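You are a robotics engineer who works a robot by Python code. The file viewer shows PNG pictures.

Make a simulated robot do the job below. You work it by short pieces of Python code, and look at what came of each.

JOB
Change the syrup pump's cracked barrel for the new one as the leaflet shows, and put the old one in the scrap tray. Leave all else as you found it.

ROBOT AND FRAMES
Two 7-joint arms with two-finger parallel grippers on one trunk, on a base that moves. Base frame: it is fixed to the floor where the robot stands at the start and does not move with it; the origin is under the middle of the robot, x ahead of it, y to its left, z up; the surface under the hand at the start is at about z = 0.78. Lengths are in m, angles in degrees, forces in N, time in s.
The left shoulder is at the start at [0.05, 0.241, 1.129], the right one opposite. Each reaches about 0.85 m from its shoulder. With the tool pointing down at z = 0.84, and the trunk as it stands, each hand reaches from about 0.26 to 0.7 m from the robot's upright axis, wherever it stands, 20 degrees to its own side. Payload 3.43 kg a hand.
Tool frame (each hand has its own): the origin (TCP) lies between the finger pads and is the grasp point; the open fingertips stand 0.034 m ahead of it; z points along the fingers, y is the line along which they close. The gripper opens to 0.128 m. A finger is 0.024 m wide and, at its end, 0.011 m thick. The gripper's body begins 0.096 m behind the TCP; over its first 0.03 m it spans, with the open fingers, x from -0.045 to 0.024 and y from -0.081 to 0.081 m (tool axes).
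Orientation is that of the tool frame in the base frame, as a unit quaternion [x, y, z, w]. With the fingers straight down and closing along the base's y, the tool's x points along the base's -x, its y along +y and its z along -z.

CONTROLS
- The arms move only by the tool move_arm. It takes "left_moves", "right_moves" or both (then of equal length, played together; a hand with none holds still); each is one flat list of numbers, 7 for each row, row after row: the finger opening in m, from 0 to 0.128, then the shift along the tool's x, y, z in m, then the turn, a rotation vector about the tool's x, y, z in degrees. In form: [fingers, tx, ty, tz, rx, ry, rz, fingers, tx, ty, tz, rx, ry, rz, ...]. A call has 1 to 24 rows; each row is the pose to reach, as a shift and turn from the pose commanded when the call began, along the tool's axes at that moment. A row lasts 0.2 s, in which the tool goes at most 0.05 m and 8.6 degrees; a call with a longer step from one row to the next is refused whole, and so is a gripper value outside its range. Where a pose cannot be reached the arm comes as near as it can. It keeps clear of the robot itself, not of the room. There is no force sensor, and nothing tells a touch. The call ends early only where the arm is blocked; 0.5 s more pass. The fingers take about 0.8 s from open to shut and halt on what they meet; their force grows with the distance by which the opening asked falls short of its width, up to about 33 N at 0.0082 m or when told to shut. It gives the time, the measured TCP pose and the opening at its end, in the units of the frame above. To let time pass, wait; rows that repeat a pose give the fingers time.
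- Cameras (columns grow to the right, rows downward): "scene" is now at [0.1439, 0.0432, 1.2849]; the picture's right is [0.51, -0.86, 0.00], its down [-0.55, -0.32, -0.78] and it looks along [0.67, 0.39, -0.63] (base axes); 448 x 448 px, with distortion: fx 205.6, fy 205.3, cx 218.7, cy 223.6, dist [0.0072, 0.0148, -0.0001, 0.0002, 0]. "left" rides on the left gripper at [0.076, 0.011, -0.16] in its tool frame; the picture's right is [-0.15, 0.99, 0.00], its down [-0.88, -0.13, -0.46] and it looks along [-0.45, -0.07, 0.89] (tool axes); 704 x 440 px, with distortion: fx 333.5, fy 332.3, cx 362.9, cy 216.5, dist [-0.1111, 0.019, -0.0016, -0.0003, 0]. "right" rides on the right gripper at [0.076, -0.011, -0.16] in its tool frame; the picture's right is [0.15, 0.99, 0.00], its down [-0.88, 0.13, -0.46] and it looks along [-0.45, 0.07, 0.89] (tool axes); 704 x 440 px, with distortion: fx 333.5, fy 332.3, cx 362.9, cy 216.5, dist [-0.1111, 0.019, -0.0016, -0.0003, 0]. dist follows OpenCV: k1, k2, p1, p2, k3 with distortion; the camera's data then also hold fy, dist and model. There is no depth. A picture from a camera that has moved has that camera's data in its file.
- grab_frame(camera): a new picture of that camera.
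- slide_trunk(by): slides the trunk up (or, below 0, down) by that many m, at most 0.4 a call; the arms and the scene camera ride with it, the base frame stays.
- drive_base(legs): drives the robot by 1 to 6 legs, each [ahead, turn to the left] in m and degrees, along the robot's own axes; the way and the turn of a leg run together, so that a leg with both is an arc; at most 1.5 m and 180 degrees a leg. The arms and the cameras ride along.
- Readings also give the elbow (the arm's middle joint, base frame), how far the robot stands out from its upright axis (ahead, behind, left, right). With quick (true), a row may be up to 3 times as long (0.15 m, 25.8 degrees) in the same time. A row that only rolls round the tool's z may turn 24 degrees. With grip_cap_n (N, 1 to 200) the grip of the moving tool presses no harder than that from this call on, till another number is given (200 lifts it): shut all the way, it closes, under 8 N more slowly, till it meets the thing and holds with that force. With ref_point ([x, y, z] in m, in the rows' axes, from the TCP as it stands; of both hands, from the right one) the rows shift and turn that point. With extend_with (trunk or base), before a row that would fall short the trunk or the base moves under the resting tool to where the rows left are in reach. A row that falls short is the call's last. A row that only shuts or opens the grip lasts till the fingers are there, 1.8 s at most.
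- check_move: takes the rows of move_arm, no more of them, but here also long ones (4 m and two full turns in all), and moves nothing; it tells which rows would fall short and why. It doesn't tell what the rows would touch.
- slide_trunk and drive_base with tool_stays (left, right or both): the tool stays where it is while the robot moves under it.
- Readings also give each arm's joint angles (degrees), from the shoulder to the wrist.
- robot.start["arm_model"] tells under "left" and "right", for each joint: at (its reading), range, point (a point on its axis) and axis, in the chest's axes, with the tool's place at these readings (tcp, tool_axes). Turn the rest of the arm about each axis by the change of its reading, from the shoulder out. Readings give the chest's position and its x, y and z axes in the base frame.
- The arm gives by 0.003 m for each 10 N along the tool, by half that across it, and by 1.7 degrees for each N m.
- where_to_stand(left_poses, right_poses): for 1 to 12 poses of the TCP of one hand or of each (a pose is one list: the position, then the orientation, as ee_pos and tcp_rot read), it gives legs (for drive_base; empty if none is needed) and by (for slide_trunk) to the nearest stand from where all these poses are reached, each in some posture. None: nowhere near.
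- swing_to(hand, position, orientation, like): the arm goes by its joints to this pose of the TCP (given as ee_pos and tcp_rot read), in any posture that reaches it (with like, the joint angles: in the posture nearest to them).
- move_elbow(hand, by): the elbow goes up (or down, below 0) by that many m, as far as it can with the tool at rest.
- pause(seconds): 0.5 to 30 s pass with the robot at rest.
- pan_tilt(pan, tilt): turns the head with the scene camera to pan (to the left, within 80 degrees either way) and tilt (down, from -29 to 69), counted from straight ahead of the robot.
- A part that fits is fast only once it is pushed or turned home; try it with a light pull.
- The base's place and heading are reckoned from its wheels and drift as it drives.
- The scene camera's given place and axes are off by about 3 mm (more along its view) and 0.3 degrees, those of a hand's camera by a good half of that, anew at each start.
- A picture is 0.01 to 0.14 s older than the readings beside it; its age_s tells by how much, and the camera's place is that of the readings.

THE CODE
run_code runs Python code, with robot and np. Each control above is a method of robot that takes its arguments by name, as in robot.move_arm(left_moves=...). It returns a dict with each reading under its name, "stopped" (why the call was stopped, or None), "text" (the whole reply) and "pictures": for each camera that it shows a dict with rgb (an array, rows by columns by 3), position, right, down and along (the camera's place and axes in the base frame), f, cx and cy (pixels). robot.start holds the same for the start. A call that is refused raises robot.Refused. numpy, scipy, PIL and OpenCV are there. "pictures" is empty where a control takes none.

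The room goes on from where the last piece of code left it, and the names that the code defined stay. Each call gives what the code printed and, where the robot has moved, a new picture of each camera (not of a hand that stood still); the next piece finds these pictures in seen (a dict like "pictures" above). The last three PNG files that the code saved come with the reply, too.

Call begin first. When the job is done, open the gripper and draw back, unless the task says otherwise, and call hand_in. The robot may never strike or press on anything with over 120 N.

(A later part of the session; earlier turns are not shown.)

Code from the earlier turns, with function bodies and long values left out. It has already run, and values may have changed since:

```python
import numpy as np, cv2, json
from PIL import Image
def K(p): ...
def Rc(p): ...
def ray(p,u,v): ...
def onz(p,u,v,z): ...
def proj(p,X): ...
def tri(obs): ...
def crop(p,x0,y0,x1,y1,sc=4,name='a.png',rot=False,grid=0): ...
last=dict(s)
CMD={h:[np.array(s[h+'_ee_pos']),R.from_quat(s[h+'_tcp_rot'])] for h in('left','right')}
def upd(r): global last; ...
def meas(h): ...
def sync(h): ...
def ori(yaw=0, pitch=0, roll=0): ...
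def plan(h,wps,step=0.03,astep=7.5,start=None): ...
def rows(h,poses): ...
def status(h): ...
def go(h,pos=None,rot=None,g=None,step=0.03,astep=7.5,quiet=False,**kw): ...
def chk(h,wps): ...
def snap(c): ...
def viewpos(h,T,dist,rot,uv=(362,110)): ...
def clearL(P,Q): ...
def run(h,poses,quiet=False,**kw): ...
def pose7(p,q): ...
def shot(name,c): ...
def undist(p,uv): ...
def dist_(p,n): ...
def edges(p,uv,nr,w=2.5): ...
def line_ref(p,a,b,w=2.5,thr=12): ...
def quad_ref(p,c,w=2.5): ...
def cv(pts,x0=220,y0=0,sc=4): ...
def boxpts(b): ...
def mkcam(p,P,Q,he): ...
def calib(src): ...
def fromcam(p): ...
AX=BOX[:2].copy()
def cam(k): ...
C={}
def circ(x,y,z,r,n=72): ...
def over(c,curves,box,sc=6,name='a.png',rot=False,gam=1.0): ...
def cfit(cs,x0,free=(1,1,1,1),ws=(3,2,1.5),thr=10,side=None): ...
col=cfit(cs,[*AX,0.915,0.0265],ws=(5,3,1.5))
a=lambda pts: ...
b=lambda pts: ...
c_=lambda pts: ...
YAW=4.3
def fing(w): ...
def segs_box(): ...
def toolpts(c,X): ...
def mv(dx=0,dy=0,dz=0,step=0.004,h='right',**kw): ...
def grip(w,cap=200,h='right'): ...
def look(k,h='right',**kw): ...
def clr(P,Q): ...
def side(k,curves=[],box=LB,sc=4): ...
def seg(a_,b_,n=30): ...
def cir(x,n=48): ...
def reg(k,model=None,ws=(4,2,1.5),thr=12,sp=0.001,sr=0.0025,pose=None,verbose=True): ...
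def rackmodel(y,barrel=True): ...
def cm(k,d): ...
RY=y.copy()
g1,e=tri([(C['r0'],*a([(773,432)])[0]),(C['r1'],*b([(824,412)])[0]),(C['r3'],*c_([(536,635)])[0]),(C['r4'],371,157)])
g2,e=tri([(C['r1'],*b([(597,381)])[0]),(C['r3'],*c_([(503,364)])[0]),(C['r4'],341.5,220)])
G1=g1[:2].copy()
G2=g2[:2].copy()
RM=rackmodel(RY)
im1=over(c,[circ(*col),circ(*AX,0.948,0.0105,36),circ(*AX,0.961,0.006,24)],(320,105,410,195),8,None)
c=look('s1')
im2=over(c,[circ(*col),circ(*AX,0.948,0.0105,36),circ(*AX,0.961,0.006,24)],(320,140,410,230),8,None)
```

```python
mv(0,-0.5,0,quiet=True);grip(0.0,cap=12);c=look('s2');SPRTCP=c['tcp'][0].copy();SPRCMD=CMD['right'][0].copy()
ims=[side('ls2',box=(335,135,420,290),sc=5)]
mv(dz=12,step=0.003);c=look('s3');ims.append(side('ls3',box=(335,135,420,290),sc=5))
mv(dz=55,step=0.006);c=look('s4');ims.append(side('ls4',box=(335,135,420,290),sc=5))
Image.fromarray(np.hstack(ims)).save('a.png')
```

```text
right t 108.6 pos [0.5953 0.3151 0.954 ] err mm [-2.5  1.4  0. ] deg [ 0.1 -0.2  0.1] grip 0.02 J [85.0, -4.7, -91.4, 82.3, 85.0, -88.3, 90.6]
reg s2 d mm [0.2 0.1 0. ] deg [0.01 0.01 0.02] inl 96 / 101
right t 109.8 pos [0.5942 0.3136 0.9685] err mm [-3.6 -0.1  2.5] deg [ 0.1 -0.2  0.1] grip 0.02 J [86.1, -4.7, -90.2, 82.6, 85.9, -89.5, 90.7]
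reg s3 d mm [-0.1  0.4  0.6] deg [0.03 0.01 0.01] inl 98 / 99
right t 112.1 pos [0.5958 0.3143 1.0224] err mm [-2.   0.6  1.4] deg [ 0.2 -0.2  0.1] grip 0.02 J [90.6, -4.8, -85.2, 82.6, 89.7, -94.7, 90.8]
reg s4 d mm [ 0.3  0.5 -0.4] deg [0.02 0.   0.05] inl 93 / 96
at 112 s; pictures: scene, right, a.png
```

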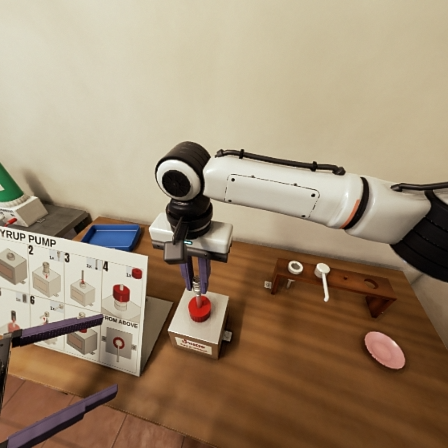

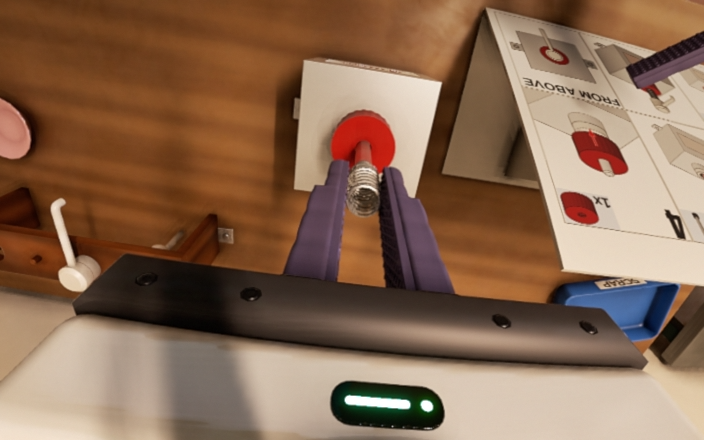

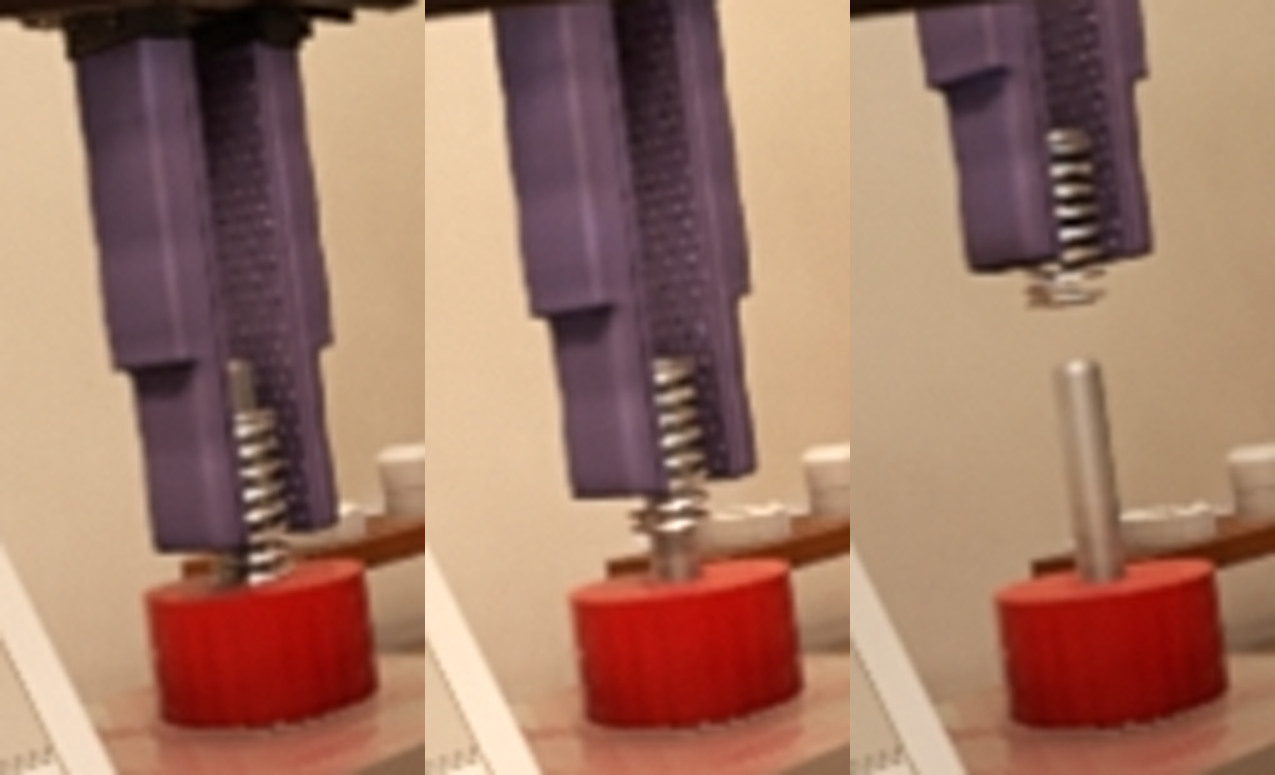

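```python
def align(k,target,h='right',tol=0.0004,n=2,**kw):
    # bring the registered TCP xy onto target
    for i in range(n+1):
        c=look(k,**kw);e=np.array(target[:2])-c['tcp'][0][:2]
        if np.linalg.norm(e)<tol or i==n or np.linalg.norm(e)>0.005: break
        mv(e[0]*1000,e[1]*1000,0,quiet=True)
    print('tcp',c['tcp'][0],'res mm',(e*1000).round(1));return c
def lower(k,zs,lag=0.0012,**kw):
    for z in zs:
        go('right',[*CMD['right'][0][:2],z],step=0.002,quiet=True);c=look(k,**kw);print('  cmd z',z,'tcp',c['tcp'][0])
        if c['tcp'][0][2]-z>lag: print('contact');break
    return c
run('right',plan('right',[([0.70,0.18,1.03],),([*G2,1.0],),([*G2,0.948],)]))
c=align('s5',G2,model=RM,thr=4)
c=lower('s6',[0.934,0.931,0.9295,0.928],model=RM,thr=4)
Image.fromarray(side('l9',box=(270,150,370,250),sc=9)).save('a.png')
```

```text
right t 116.0 pos [ 0.8128 -0.0349  0.9515] err mm [-2.1  1.7  3.5] deg [ 0.1 -0.1  0.1] grip 0.02 J [83.0, 39.7, -87.0, 73.7, 85.3, -87.0, 37.3]
reg s5 d mm [ 1.2 -0.1  2.8] deg [-0.01  0.    0.12] inl 176 / 219
reg s5 d mm [ 1.  -0.1  1.7] deg [-0.05  0.02  0.06] inl 182 / 226
tcp [ 0.8148 -0.0366  0.9497] res mm [0.1 0. ]
reg s6 d mm [ 0.6 -0.4  1.2] deg [-0.06  0.01  0.11] inl 180 / 226
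  cmd z 0.934 tcp [ 0.8144 -0.0369  0.9352]
reg s6 d mm [ 0.7 -0.6  1.8] deg [-0.06  0.03  0.08] inl 179 / 229
  cmd z 0.931 tcp [ 0.8145 -0.0371  0.9328]
contact
at 119 s; pictures: scene, right, a.png
```

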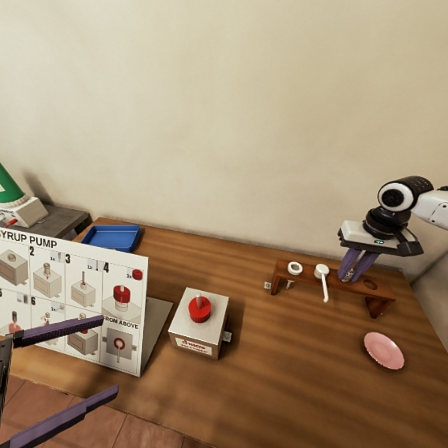

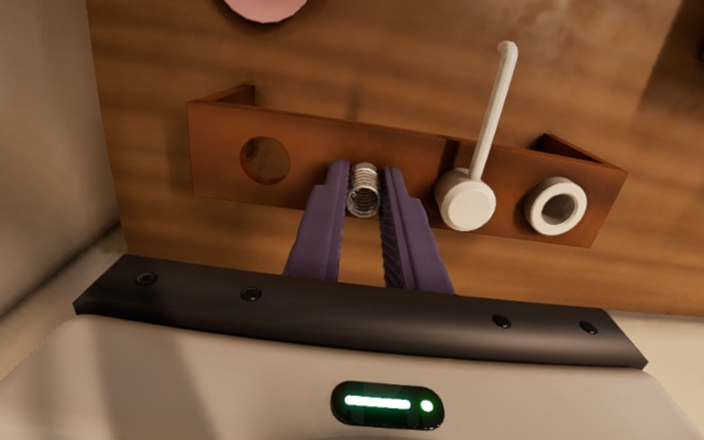

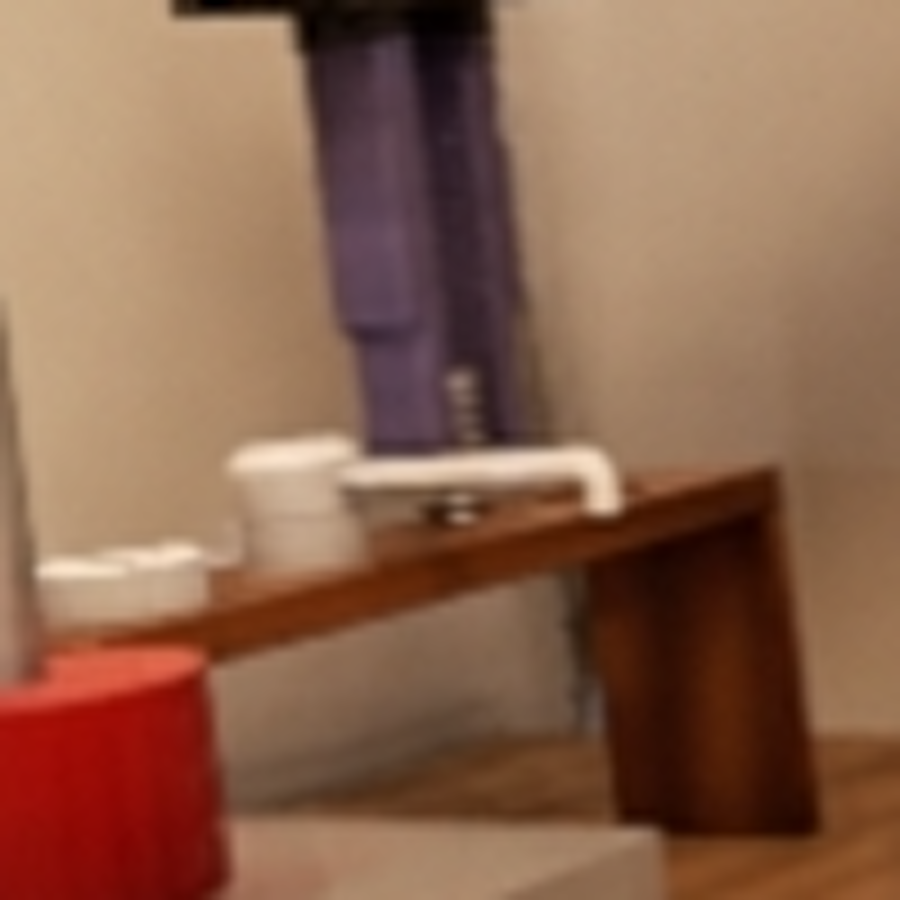

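```python
def lower(k,zs,frac=0.5,**kw):
    c=look(k,verbose=False,**kw);z0=CMD['right'][0][2];t0_=c['tcp'][0][2]
    for z in zs:
        go('right',[*CMD['right'][0][:2],z],step=0.002,quiet=True);c=look(k,verbose=False,**kw);t=c['tcp'][0][2]
        print('  cmd z %.4f'%z,'tcp',c['tcp'][0],'lag %.1f'%((t-z)*1000),'meas',meas('right')[0])
        if (t0_-t)<frac*(z0-z): print('stall');break
        z0,t0_=z,t
    return c
c=lower('s6',[0.929,0.9275,0.926],model=RM,thr=4)
```

```text
cmd z 0.9290 tcp [ 0.8144 -0.0371  0.9309] lag 1.9 meas [ 0.8107 -0.0344  0.9326]
  cmd z 0.9275 tcp [ 0.8145 -0.0371  0.9309] lag 3.4 meas [ 0.8107 -0.0344  0.9326]
stall
at 120 s; pictures: scene
```

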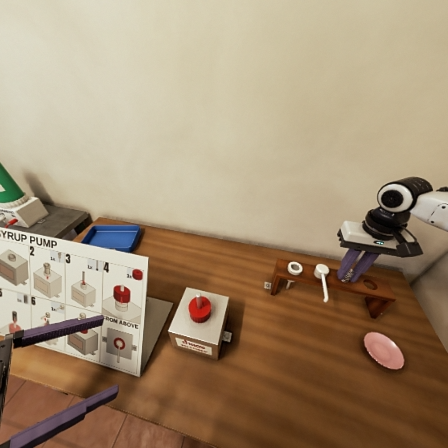

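```python
mv(dz=1.5,quiet=True);SPRRACK=CMD['right'][0].copy()
grip(0.036,cap=12);c=look('s7',model=RM,thr=4)
mv(dz=70,step=0.012);c=look('s8',model=RM,thr=4)
Image.fromarray(np.hstack([over(C[k],[circ(*G2,0.8855+0.0385,0.01,24)],(310,110,420,240),6,None) for k in('s7','s8')])).save('a.png')
```

```text
right t 121.2 pos [ 0.8106 -0.0354  0.931 ] err mm [-3.2  1.1  2. ] deg [ 0.1 -0.1  0.1] grip 0.036 J [80.9, 39.6, -87.2, 73.5, 84.1, -85.0, 37.4]
reg s7 d mm [ 0.6 -0.6  0.9] deg [-0.08  0.03  0.09] inl 176 / 222
right t 122.9 pos [ 0.8102 -0.036   1.0003] err mm [-3.6  0.5  1.3] deg [ 0.1 -0.2  0.1] grip 0.036 J [86.8, 40.3, -83.8, 75.0, 86.5, -93.1, 37.9]
reg s8 d mm [ 0.9 -0.6  1.5] deg [-0.11 -0.01  0.1 ] inl 163 / 209
at 123 s; pictures: scene, right, a.png
```

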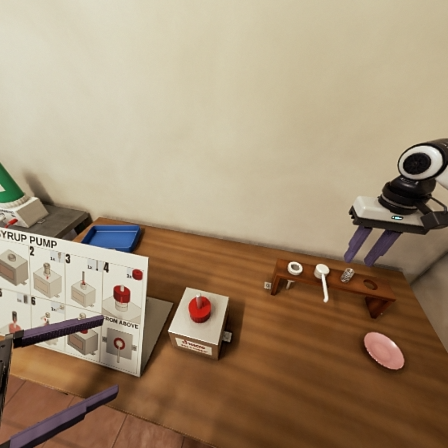

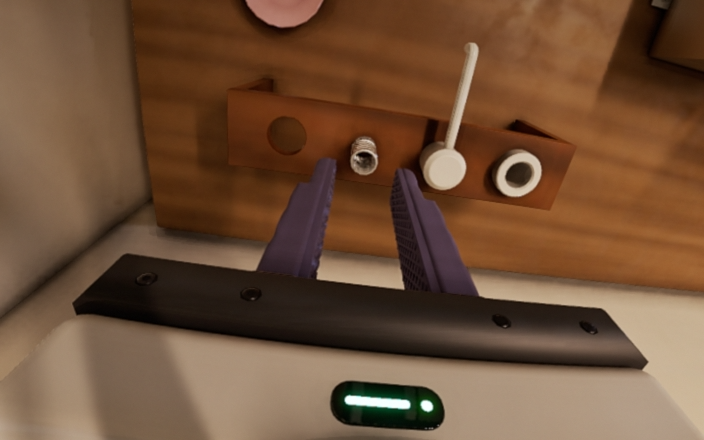

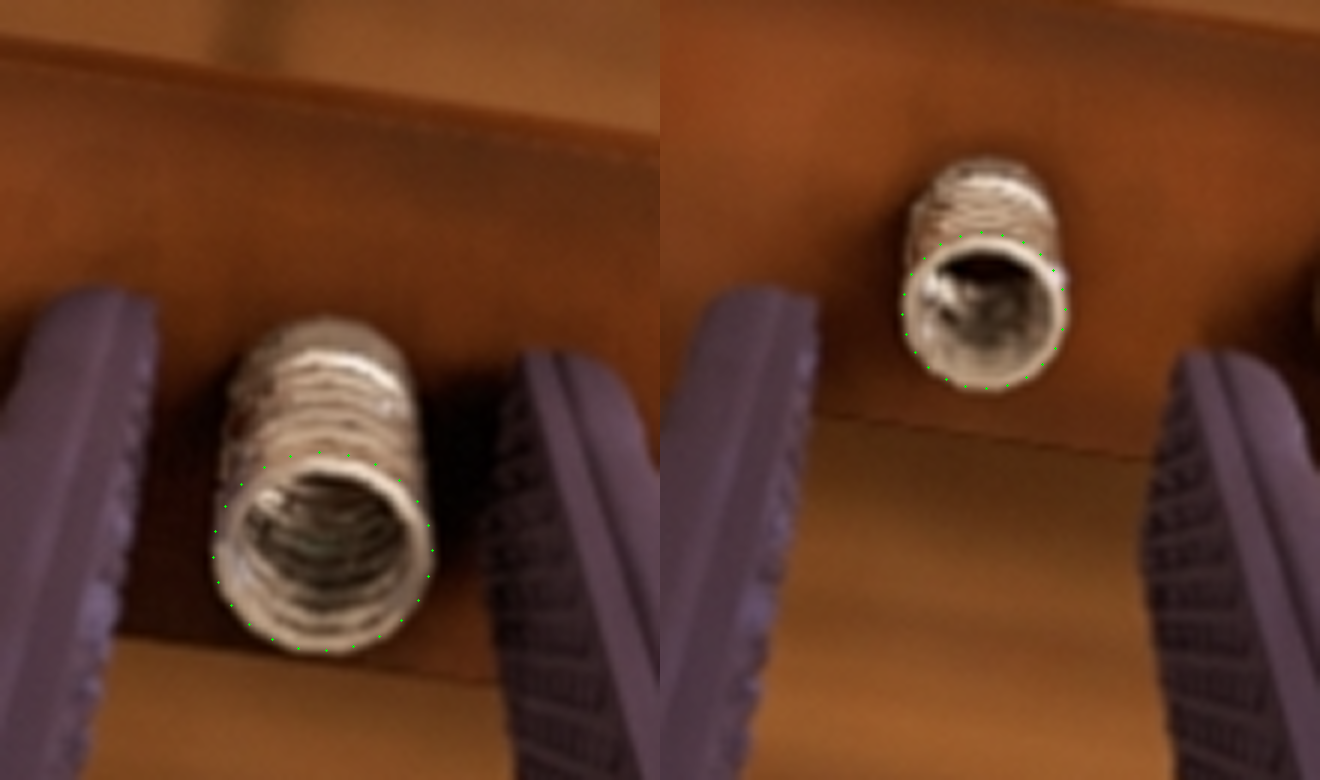

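```python
LT,e=tri([(C['p7'],560,93),(C['h62'],538,243),(C['h0'],595,309),(C['s4'],561,272)]);print('leaflet top corner',LT,e)
LBt,e=tri([(C['h62'],477,11),(C['h0'],497,5),(C['p1'],*cv([(928,820)])[0]),(C['p2'],*cv([(958,653)])[0])]);print('foot',LBt,e)
run('right',plan('right',[([0.70,0.18,1.03],None,0.076),([*AX,1.02],),([*AX,0.97],)]))
go('right',[*AX,0.9195],step=0.01);c=align('c0',AX)
Image.fromarray(side('lc',[circ(*col)],box=(320,125,430,235),sc=8)).save('b.png')
over(c,[circ(*col),toolpts(c,fing(0.076))],(270,110,470,290),5,'a.png')
```

```text
leaflet top corner [0.6034 0.428  1.0377] [0.0007, 0.0007, 0.0016, 0.0015]
foot [0.4511 0.4146 0.782 ] [0.0007, 0.0007, 0.0008, 0.0006]
right t 126.8 pos [0.5947 0.3152 0.971 ] err mm [-3.1  1.   1. ] deg [ 0.1 -0.2  0.1] grip 0.076 J [85.9, -4.8, -89.5, 82.5, 85.7, -90.3, 90.7]
right t 128.4 pos [0.5963 0.3163 0.9198] err mm [-1.5  2.1  0.3] deg [ 0.1 -0.2  0.1] grip 0.076 J [81.7, -5.1, -94.2, 80.7, 82.2, -85.3, 89.9]
reg c0 d mm [0.6 0.2 0.3] deg [ 0.01  0.01 -0.01] inl 77 / 86
reg c0 d mm [0.3 0.  0.2] deg [ 0.01  0.01 -0.01] inl 78 / 83
tcp [0.5975 0.3141 0.9197] res mm [0.3 0.1]
at 129 s; pictures: scene, right, b.png, a.png
```

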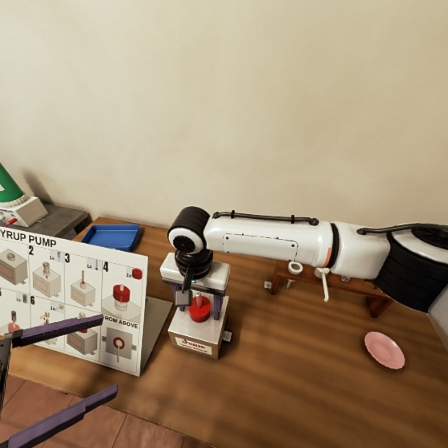

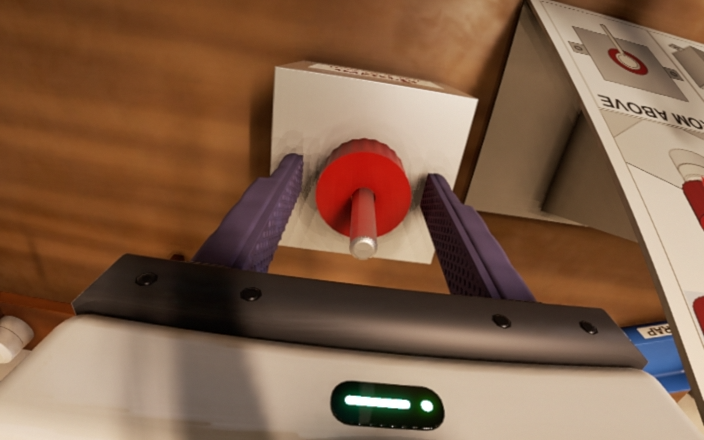

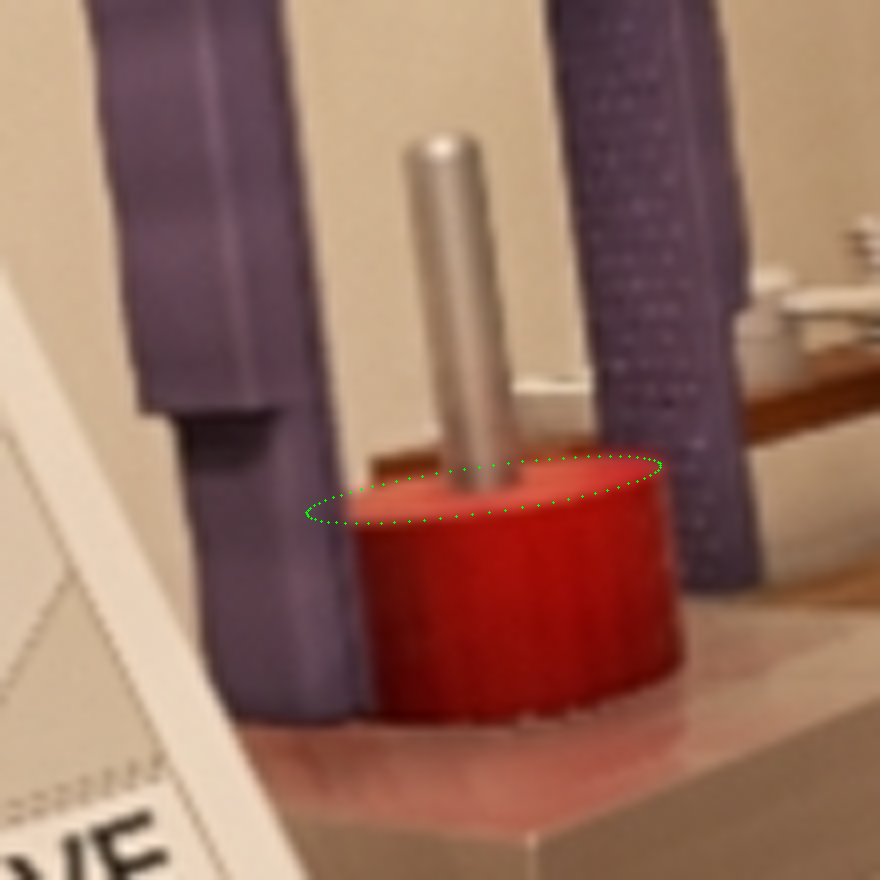

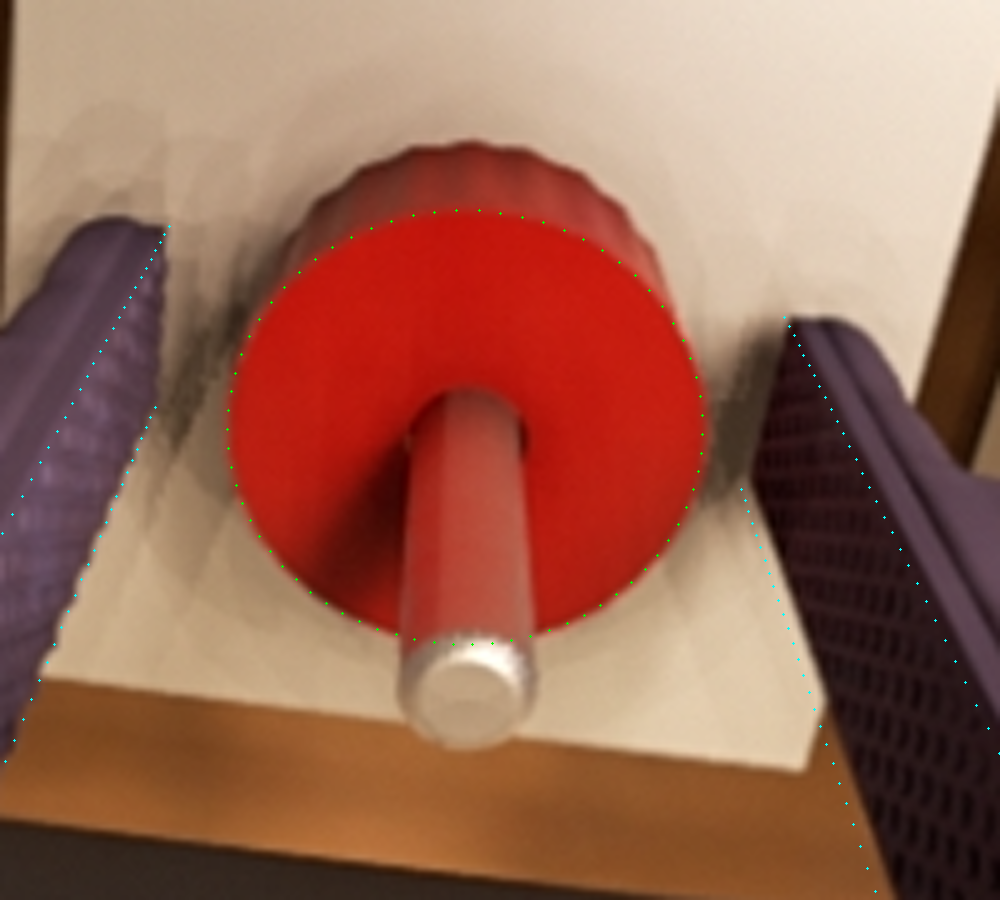

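```python
grip(0.0);c=look('c1');COLTCP=c['tcp'][0].copy();COLCMD=CMD['right'][0].copy();print(COLTCP)
ims=[side('lc',box=(335,135,415,215),sc=4)];im2=[over(c,[],(305,125,425,265),3,None)]
for i in range(4):
    mv(dz=1.5,step=0.001,quiet=True);c=look('c2%d'%i);ims.append(side('lc',box=(335,135,415,215),sc=4));im2.append(over(c,[],(305,125,425,265),3,None))
    lag=c['tcp'][0][2]-CMD['right'][0][2];print('rise',(c['tcp'][0][2]-COLTCP[2])*1000,'lag',lag*1000)
Image.fromarray(np.hstack(ims)).save('a.png');Image.fromarray(np.hstack(im2)).save('b.png')
```

```text
right t 130.3 pos [0.5948 0.3149 0.9207] err mm [-2.4  0.8  1.2] deg [ 0.1 -0.2  0.1] grip 0.0527 J [81.7, -5.1, -94.2, 81.0, 82.2, -85.3, 90.2]
reg c1 d mm [ 0.3 -0.1  0. ] deg [-0.    0.01 -0.  ] inl 76 / 80
[0.5975 0.314  0.9195]
reg c20 d mm [ 0.3 -0.1 -1.4] deg [-0.01  0.01  0.  ] inl 77 / 81
rise 0.055107865838621706 lag -1.3951671042656821
reg c21 d mm [ 0.3 -0.1 -2.8] deg [-0.    0.02 -0.01] inl 77 / 79
rise 0.15817746724844373 lag -2.792097502855806
reg c22 d mm [ 0.3 -0.1 -4.2] deg [-0.01  0.02 -0.  ] inl 77 / 79
rise 0.23679013317723374 lag -4.213484836926962
reg c23 d mm [-0.2  1.2 -0.1] deg [0.03 0.02 0.01] inl 53 / 57
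rise 5.828070505873306 lag -0.12220446423083509
at 133 s; pictures: scene, right, a.png, b.png
```

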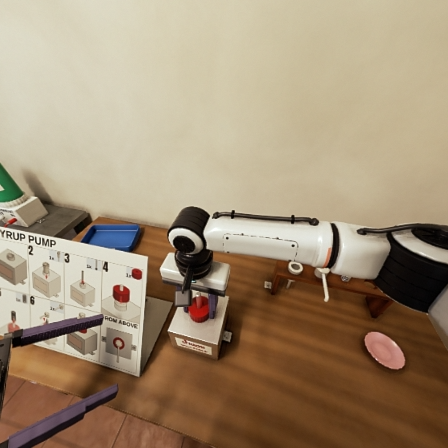

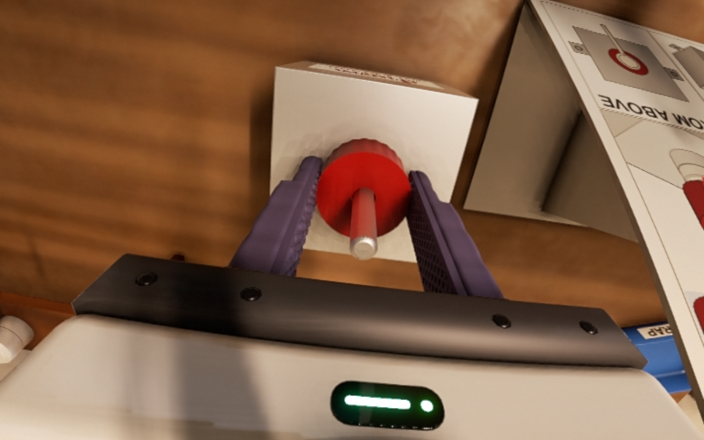

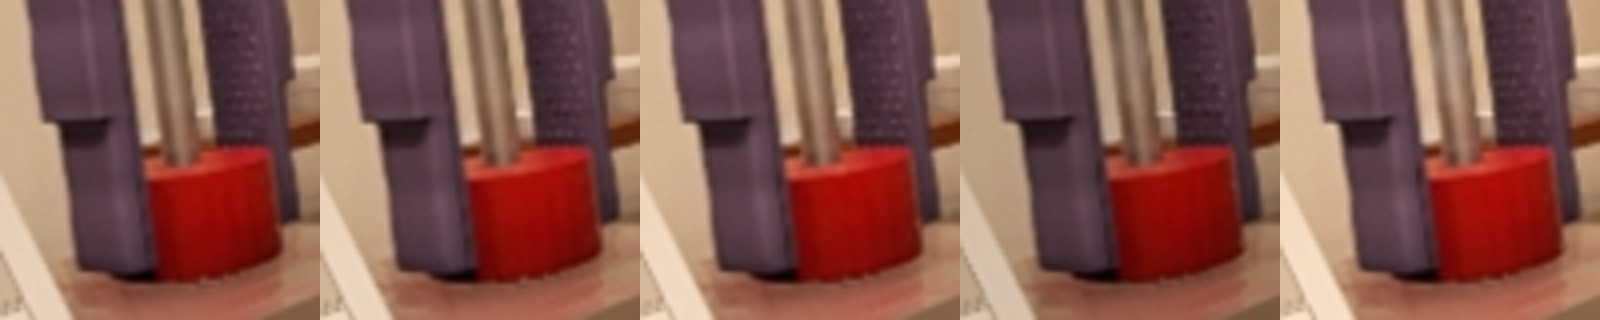

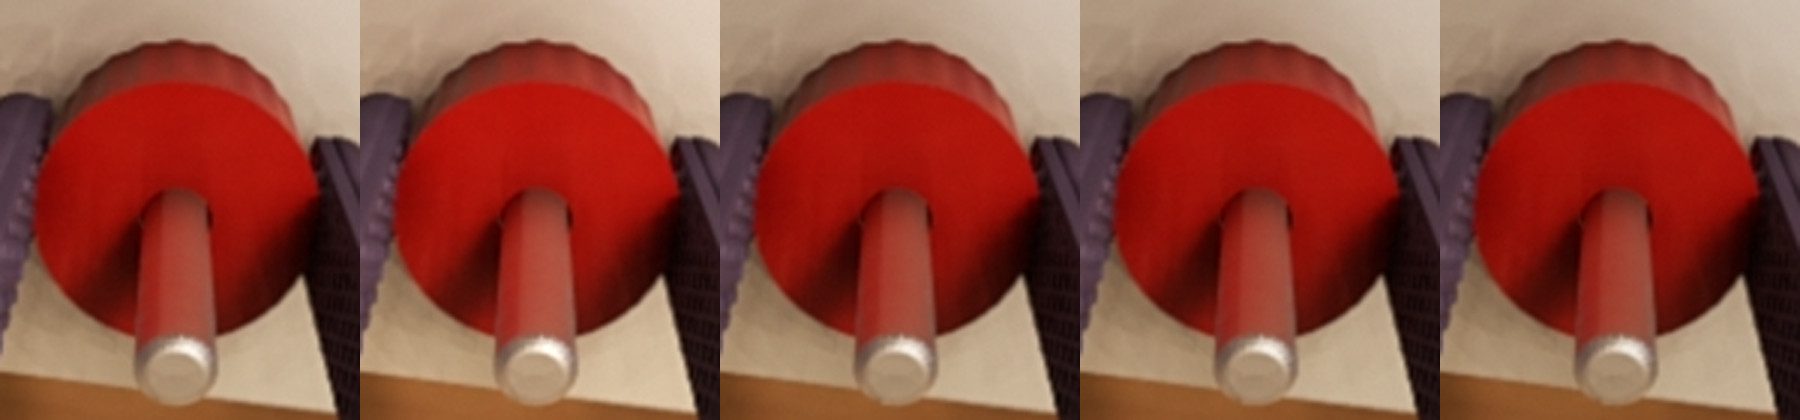

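```python
EOFF=np.array([-0.0027,0.0012,0.0014])
def look(k,h='right',**kw):
    p=shot(k,h)
    P,Q=p['cmd'];Pm,Qm=p['meas'];Pm=Pm-EOFF
    dP=Pm-P;dq=np.degrees((Qm*Q.inv()).as_rotvec())
    P0=P+np.where(np.abs(dP)>0.002,dP,dP*0.4);Q0=Qm if np.linalg.norm(dq)>0.6 else Q
    v=kw.pop('verbose',True);c=reg(k,pose=(P0,Q0),verbose=False,**kw)
    if v: print('reg',k,'tcp',c['tcp'][0],'-cmd mm',((c['tcp'][0]-P)*1000).round(1),'deg',np.degrees((c['tcp'][1]*Q.inv()).as_rotvec()).round(2))
    return c
c=look('c24')
go('right',COLCMD,step=0.002);c=look('c25');im2=[over(c,[],(305,125,425,265),4,None)]
for i,yw in enumerate([3,8]):
    go('right',None,ori(YAW+yw),astep=1.5);c=look('c3%d'%i);im2.append(over(c,[],(305,125,425,265),4,None))
Image.fromarray(np.hstack(im2)).save('b.png')
```

```text
reg c24 tcp [0.5975 0.314  0.9195] -cmd mm [ 0.3 -0.1 -6. ] deg [0.   0.01 0.  ]
right t 133.2 pos [0.5948 0.3149 0.9207] err mm [-2.4  0.8  1.2] deg [ 0.  -0.1  0.1] grip 0.0527 J [81.6, -5.1, -94.1, 81.0, 82.1, -85.4, 90.2]
reg c25 tcp [0.5975 0.314  0.9195] -cmd mm [ 0.3 -0.1  0. ] deg [ 0.    0.01 -0.  ]
right t 133.9 pos [0.5948 0.3149 0.9207] err mm [-2.4  0.8  1.2] deg [ 0.  -0.2 -0.6] grip 0.0527 J [81.6, -5.1, -94.1, 80.9, 82.1, -85.4, 87.9]
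reg c30 tcp [0.5974 0.314  0.9195] -cmd mm [ 0.2 -0.1  0. ] deg [ 0.04 -0.16 -0.79]
right t 134.9 pos [0.5948 0.3148 0.9207] err mm [-2.4  0.7  1.2] deg [ 0.  -0.3 -0.7] grip 0.0527 J [81.6, -5.1, -94.1, 80.9, 82.1, -85.4, 82.9]
reg c31 tcp [0.5973 0.314  0.9196] -cmd mm [ 0.1 -0.1  0.1] deg [ 0.06 -0.25 -0.8 ]
at 135 s; pictures: scene, right, b.png
```

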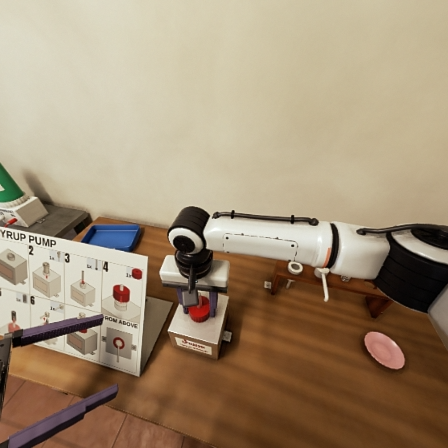

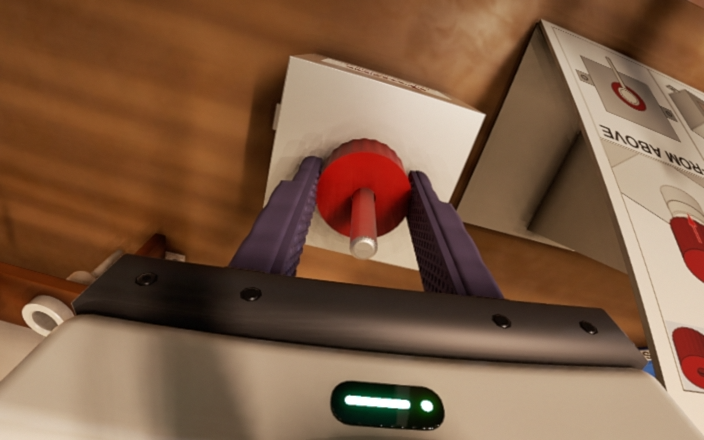

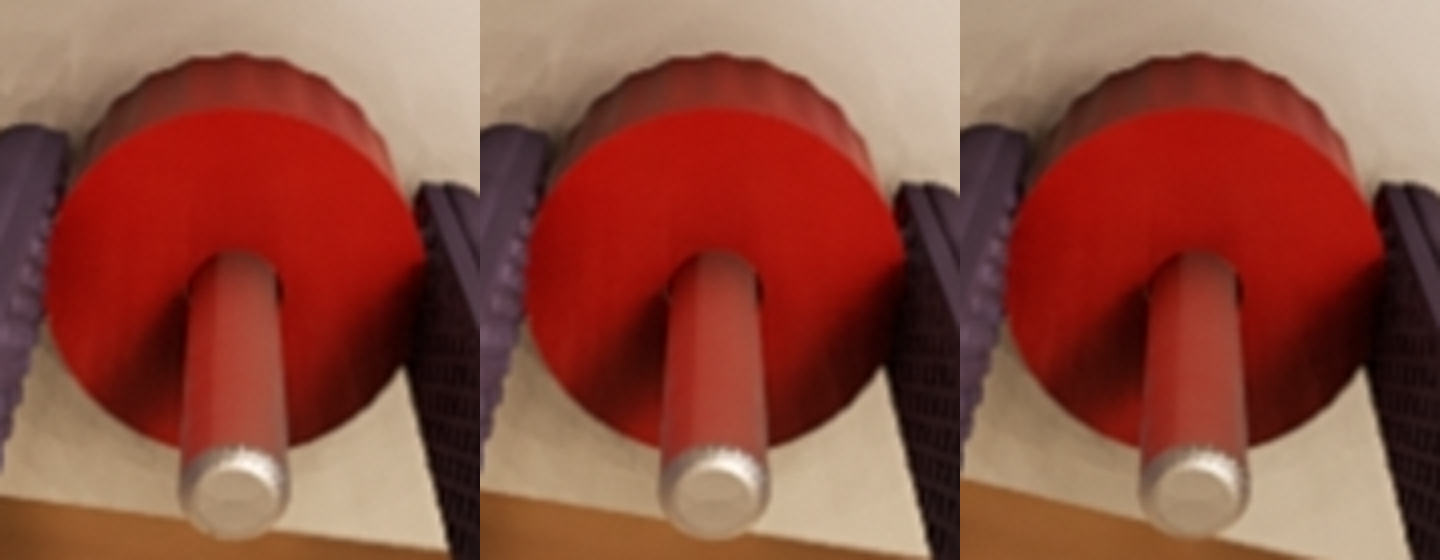

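```python
im2=[];ims=[]
def turn(yw,dz=None,k='ct',astep=3):
    P=CMD['right'][0].copy()
    if dz is not None: P[2]=COLCMD[2]+dz/1000
    go('right',P,ori(YAW+yw),astep=astep,quiet=True);c=look(k,verbose=False);P,Q=CMD['right']
    e=np.degrees((c['tcp'][1]*Q.inv()).as_rotvec());print('yaw',yw,'rise %.1f'%((c['tcp'][0][2]-COLTCP[2])*1000),'lag mm',((c['tcp'][0]-P)*1000).round(1),'deg',e.round(2),'grip',last['right_grip_width'],'J7',last['right_joint angles'][6])
    return c,e
for yw in(20,35,50,65,80):
    c,e=turn(yw,1.0);im2.append(over(c,[],(305,125,425,265),3,None));ims.append(side('lc',box=(335,135,415,215),sc=4))
    if abs(e[2])>1.8: break
Image.fromarray(np.hstack(ims)).save('a.png');Image.fromarray(np.hstack(im2)).save('b.png')
```

```text
yaw 20 rise 0.1 lag mm [ 0.4 -0.2 -0.8] deg [-0.   -0.    0.02] grip 0.0527 J7 70.2
yaw 35 rise 0.4 lag mm [ 0.6 -0.3 -0.6] deg [ 0.05  0.07 -0.02] grip 0.0527 J7 55.3
yaw 50 rise 0.6 lag mm [ 0.6 -0.4 -0.4] deg [ 0.07  0.04 -0.03] grip 0.0527 J7 40.4
yaw 65 rise 0.7 lag mm [ 0.6 -0.4 -0.2] deg [ 0.05  0.02 -0.19] grip 0.0527 J7 25.5
yaw 80 rise 1.1 lag mm [ 0.6 -0.5  0.1] deg [ 0.06  0.02 -0.15] grip 0.0527 J7 10.4
at 141 s; pictures: scene, right, a.png, b.png
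```

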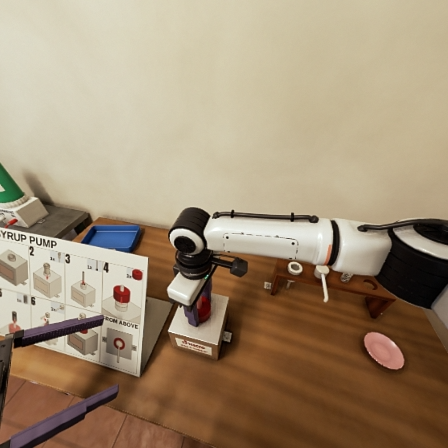

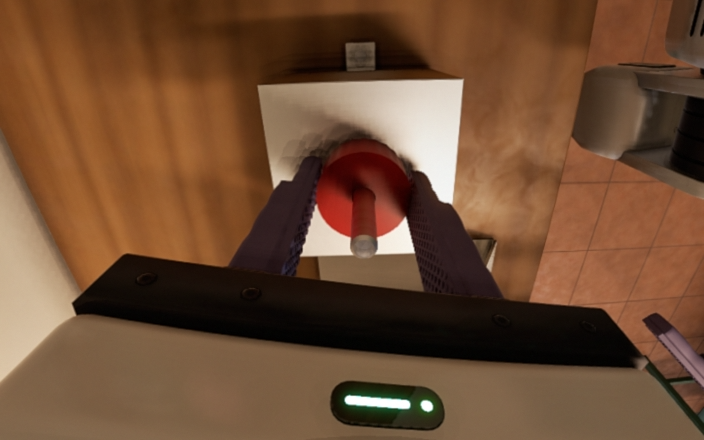

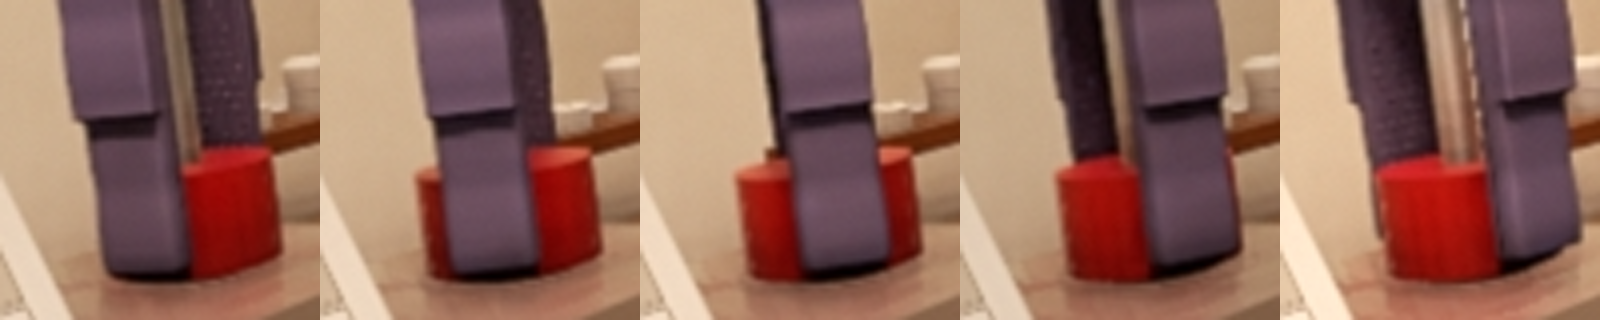

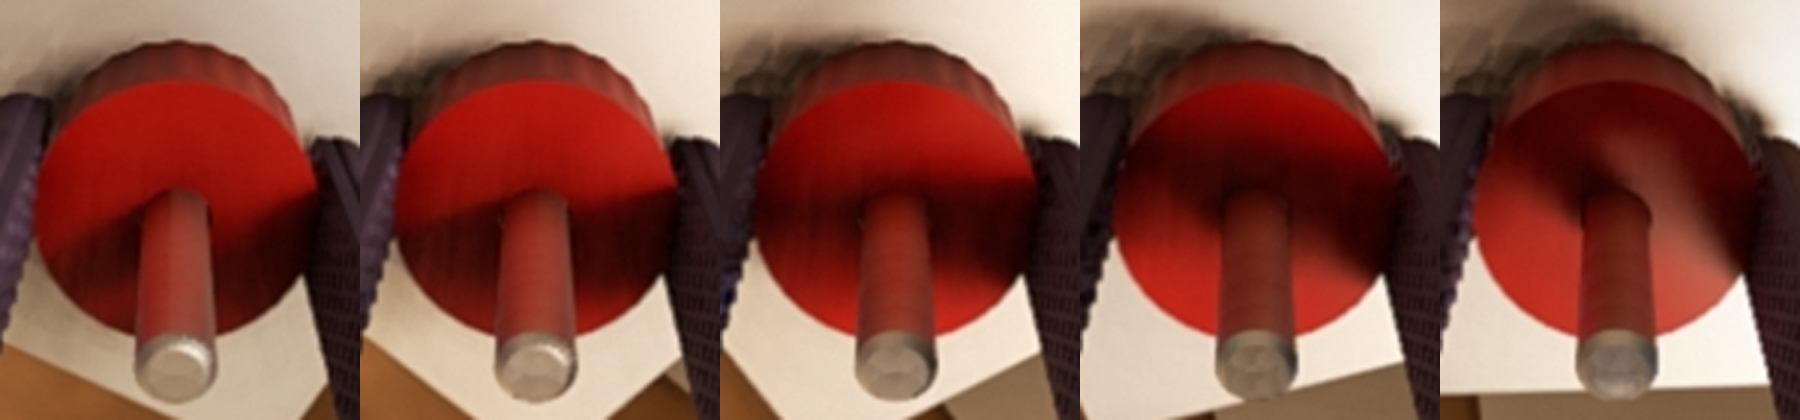

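```python
im2=[];ims=[];free=False
for yw in(95,110,125,140,155,170):
    dz=yw/360*4.5+1.8
    c,e=turn(yw,dz);im2.append(over(c,[],(305,125,425,265),2.5,None));ims.append(side('lc',box=(335,135,415,215),sc=3.5))
    if abs(e[2])>1.8 or (c['tcp'][0][2]-CMD['right'][0][2])>-0.0005: break
Image.fromarray(np.hstack(ims)).save('a.png')
```

```text
yaw 95 rise 1.3 lag mm [ 0.7 -0.4 -1.6] deg [ 0.01  0.   -0.2 ] grip 0.0527 J7 -4.5
yaw 110 rise 1.6 lag mm [ 0.9 -0.3 -1.6] deg [ 0.01  0.01 -0.1 ] grip 0.0527 J7 -19.6
yaw 125 rise 1.7 lag mm [ 1.1 -0.1 -1.6] deg [-0.05  0.05 -0.24] grip 0.0527 J7 -34.3
yaw 140 rise 1.6 lag mm [ 1.3 -0.  -1.9] deg [-0.05  0.08 -0.27] grip 0.0527 J7 -49.5
yaw 155 rise 1.8 lag mm [ 1.3  0.2 -1.9] deg [-0.02  0.06 -0.09] grip 0.0527 J7 -64.4
yaw 170 rise 1.7 lag mm [ 1.2  0.4 -2.2] deg [-0.02  0.05 -0.14] grip 0.0527 J7 -79.4
at 149 s; pictures: scene, right, a.png
```

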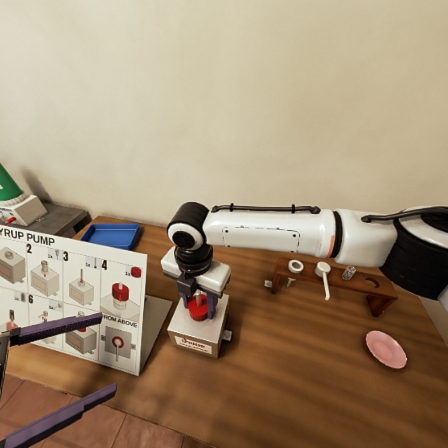

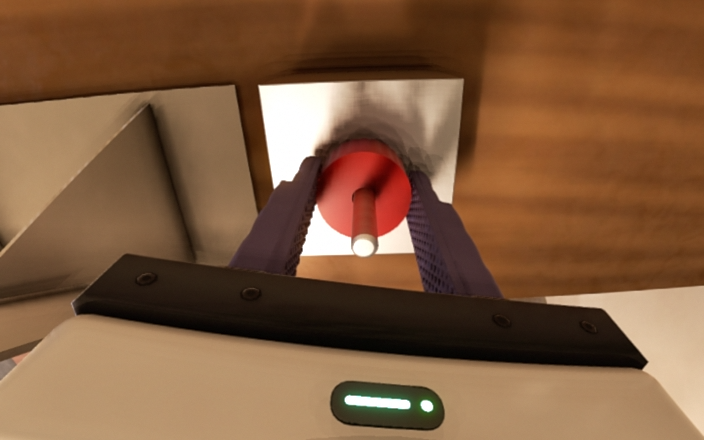

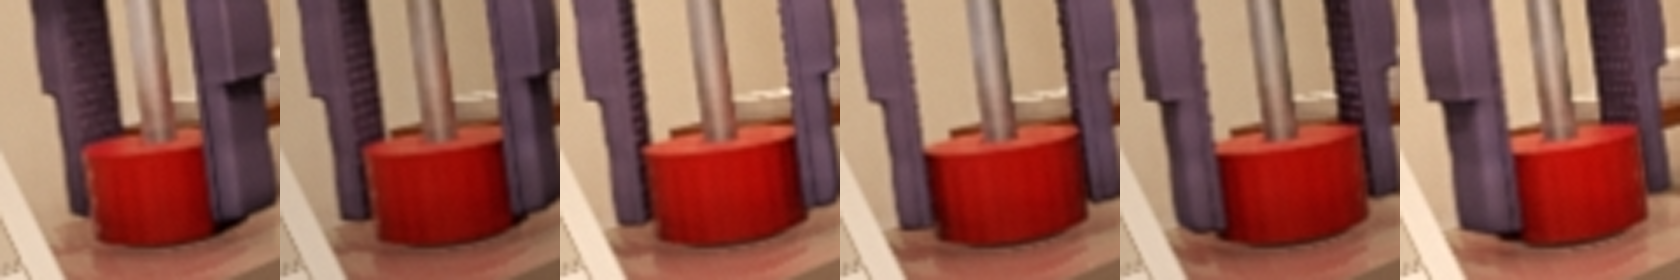

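```python
PIT=4.0/360
def regrip(yw,dz):
    go('right',COLCMD+[0,0,dz/1000],step=0.002,quiet=True);grip(0.07)
    go('right',None,ori(YAW+yw),astep=8,quiet=True);grip(0.0)
regrip(0,170*PIT);done=170;c=look('cr')
ims=[]
for yw in range(20,181,20):
    dz=(done+yw)*PIT+1.8
    c,e=turn(yw,dz,astep=4);ims.append(side('lc',box=(345,135,405,215),sc=3))
    if abs(e[2])>1.8 or (c['tcp'][0][2]-CMD['right'][0][2])>-0.0006: break
Image.fromarray(np.hstack(ims)).save('a.png')
```

```text
right t 150.3 pos [0.5946 0.3152 0.9233] err mm [-2.6  1.1  1.9] deg [ 0.1 -0.  -0.1] grip 0.0696 J [86.2, -5.5, -97.5, 81.1, 87.3, -82.3, -79.4]
right t 156.9 pos [0.5957 0.3143 0.9236] err mm [-1.5  0.2  2.2] deg [ 0.   0.  -0.1] grip 0.053 J [84.0, -5.2, -95.3, 81.3, 84.7, -84.5, 90.6]
reg cr tcp [0.5975 0.3139 0.9214] -cmd mm [ 0.3 -0.2  0. ] deg [ 0.01  0.02 -0.08]
yaw 20 rise 2.1 lag mm [ 0.4 -0.2 -1.8] deg [-0.    0.    0.05] grip 0.053 J7 70.4
yaw 40 rise 2.4 lag mm [ 0.6 -0.3 -1.7] deg [ 0.04  0.07 -0.04] grip 0.053 J7 50.7
yaw 60 rise 2.5 lag mm [ 0.6 -0.4 -1.8] deg [ 0.05  0.01 -0.09] grip 0.053 J7 30.8
yaw 80 rise 2.8 lag mm [ 0.7 -0.4 -1.8] deg [ 0.02 -0.01 -0.04] grip 0.053 J7 10.9
yaw 100 rise 3.2 lag mm [ 0.9 -0.4 -1.6] deg [ 0.04 -0.01  0.05] grip 0.053 J7 -9.5
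yaw 120 rise 3.5 lag mm [ 1.2 -0.1 -1.5] deg [ 0.01  0.01 -0.05] grip 0.053 J7 -29.4
yaw 140 rise 3.4 lag mm [ 1.3  0.1 -1.8] deg [-0.03  0.07 -0.11] grip 0.053 J7 -49.1
yaw 160 rise 3.6 lag mm [ 1.3  0.4 -1.9] deg [-0.02  0.09 -0.11] grip 0.053 J7 -69.1
yaw 180 rise 3.4 lag mm [ 1.   0.6 -2.2] deg [-0.01  0.06 -0.16] grip 0.053 J7 -89.2
at 169 s; pictures: scene, right, a.png
```

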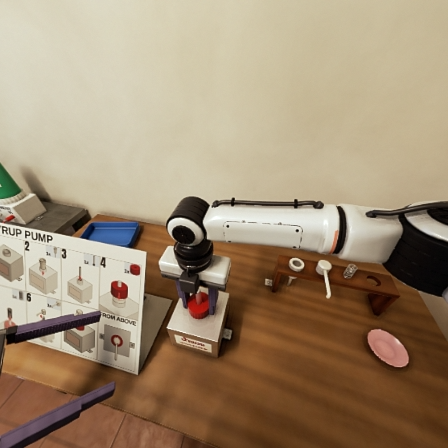

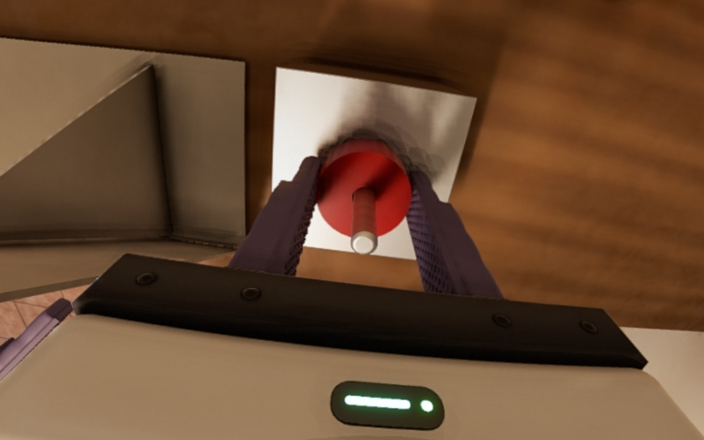

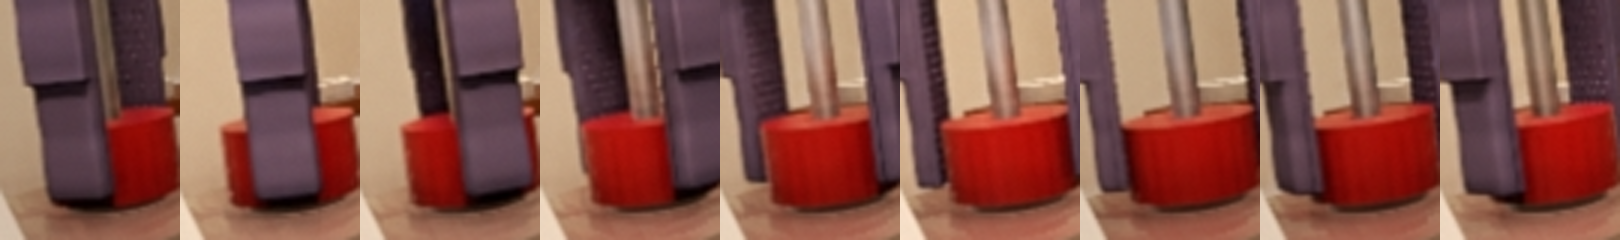

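```python
done=350;COLCMD[:2]=[0.5977,0.3141]
regrip(0,done*PIT);c=look('cr')
ims=[]
for yw in range(15,181,15):
    dz=(done+yw)*PIT+1.8
    c,e=turn(yw,dz,astep=4);ims.append(side('lc',box=(350,135,400,215),sc=2.6))
    if abs(e[2])>1.8 or (c['tcp'][0][2]-CMD['right'][0][2])>-0.0006: break
Image.fromarray(np.hstack(ims)).save('a.png');print(last['chest position'],last['right_elbow'])
```

```text
right t 170.4 pos [0.5949 0.3153 0.9253] err mm [-2.8  1.2  1.9] deg [ 0.2 -0.1 -0.1] grip 0.0699 J [87.3, -5.2, -96.9, 81.8, 88.2, -82.8, -89.2]
STOPPED/SHORT None
clock: 173.0
left_ee_pos: [0.4228, 0.4558, 0.956]
left_tcp_rot: [0.285, 0.804, -0.174, 0.493]
left_grip_width: 0.1279
left_joint angles: [90.1, 136.8, -134.1, 141.1, 133.3, -30.0, -95.6]
left_elbow: [-0.0061, 0.5954, 1.206]
right_ee_pos: [0.595, 0.3154, 0.9246]
right_tcp_rot: [0.721, 0.693, 0.003, 0.0]
right_grip_width: 0.0699
right_joint angles: [86.2, -5.1, -96.7, 81.8, 86.8, -82.9, -172.6]
right_elbow: [0.6005, 0.017, 1.1933]
right hand out of reach, approached as far as the arm can: row 11 (row 11: joint 7 at its end (1 is at the shoulder); short by 0.0 m and 3.0 degrees)
right joints allow a turn about the tool's z of: [340.0, 0.0]
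trunk travel left (down, up): [-0.385, 0.016]
robot x, y, heading: [0.2214, 0.1618, 7.9]
stands out: [0.459, 0.28, 0.534, 0.296]
chest position: [0.2205, 0.1595, 1.2196]
chest axes: [[0.9908, 0.135, 0.0], [-0.135, 0.9908, 0.0], [0.0, 0.0, 1.0]]
head pan, tilt: [10.1, 40.1]
right t 173.0 pos [0.595  0.3154 0.9246] err mm [-2.7  1.3  1.2] deg [  0.4   0.  -96.6] grip 0.0699 J [86.2, -5.1, -96.7, 81.8, 86.8, -82.9, -172.6]
Traceback (most recent call last):
  File "code46", line 3, in <module>
    regrip(0,done*PIT);c=look('cr')
    ~~~~~~^^^^^^^^^^^^
  File "code45", line 5, in regrip
    go('right',None,ori(YAW+yw),astep=8,quiet=True);grip(0.0)
    ~~^^^^^^^^^^^^^^^^^^^^^^^^^^^^^^^^^^^^^^^^^^^^^
  File "code3", line 42, in go
    return run(h,plan(h,[(pos,rot,g)],step,astep),quiet,**kw)
  File "code10", line 10, in run
    print('STOPPED/SHORT',r['stopped']);print(r['text']);status(h);sync(h);raise RuntimeError('stopped')
                                                                           ^^^^^^^^^^^^^^^^^^^^^^^^^^^^^
RuntimeError: stopped
at 173 s; pictures: scene, right
```

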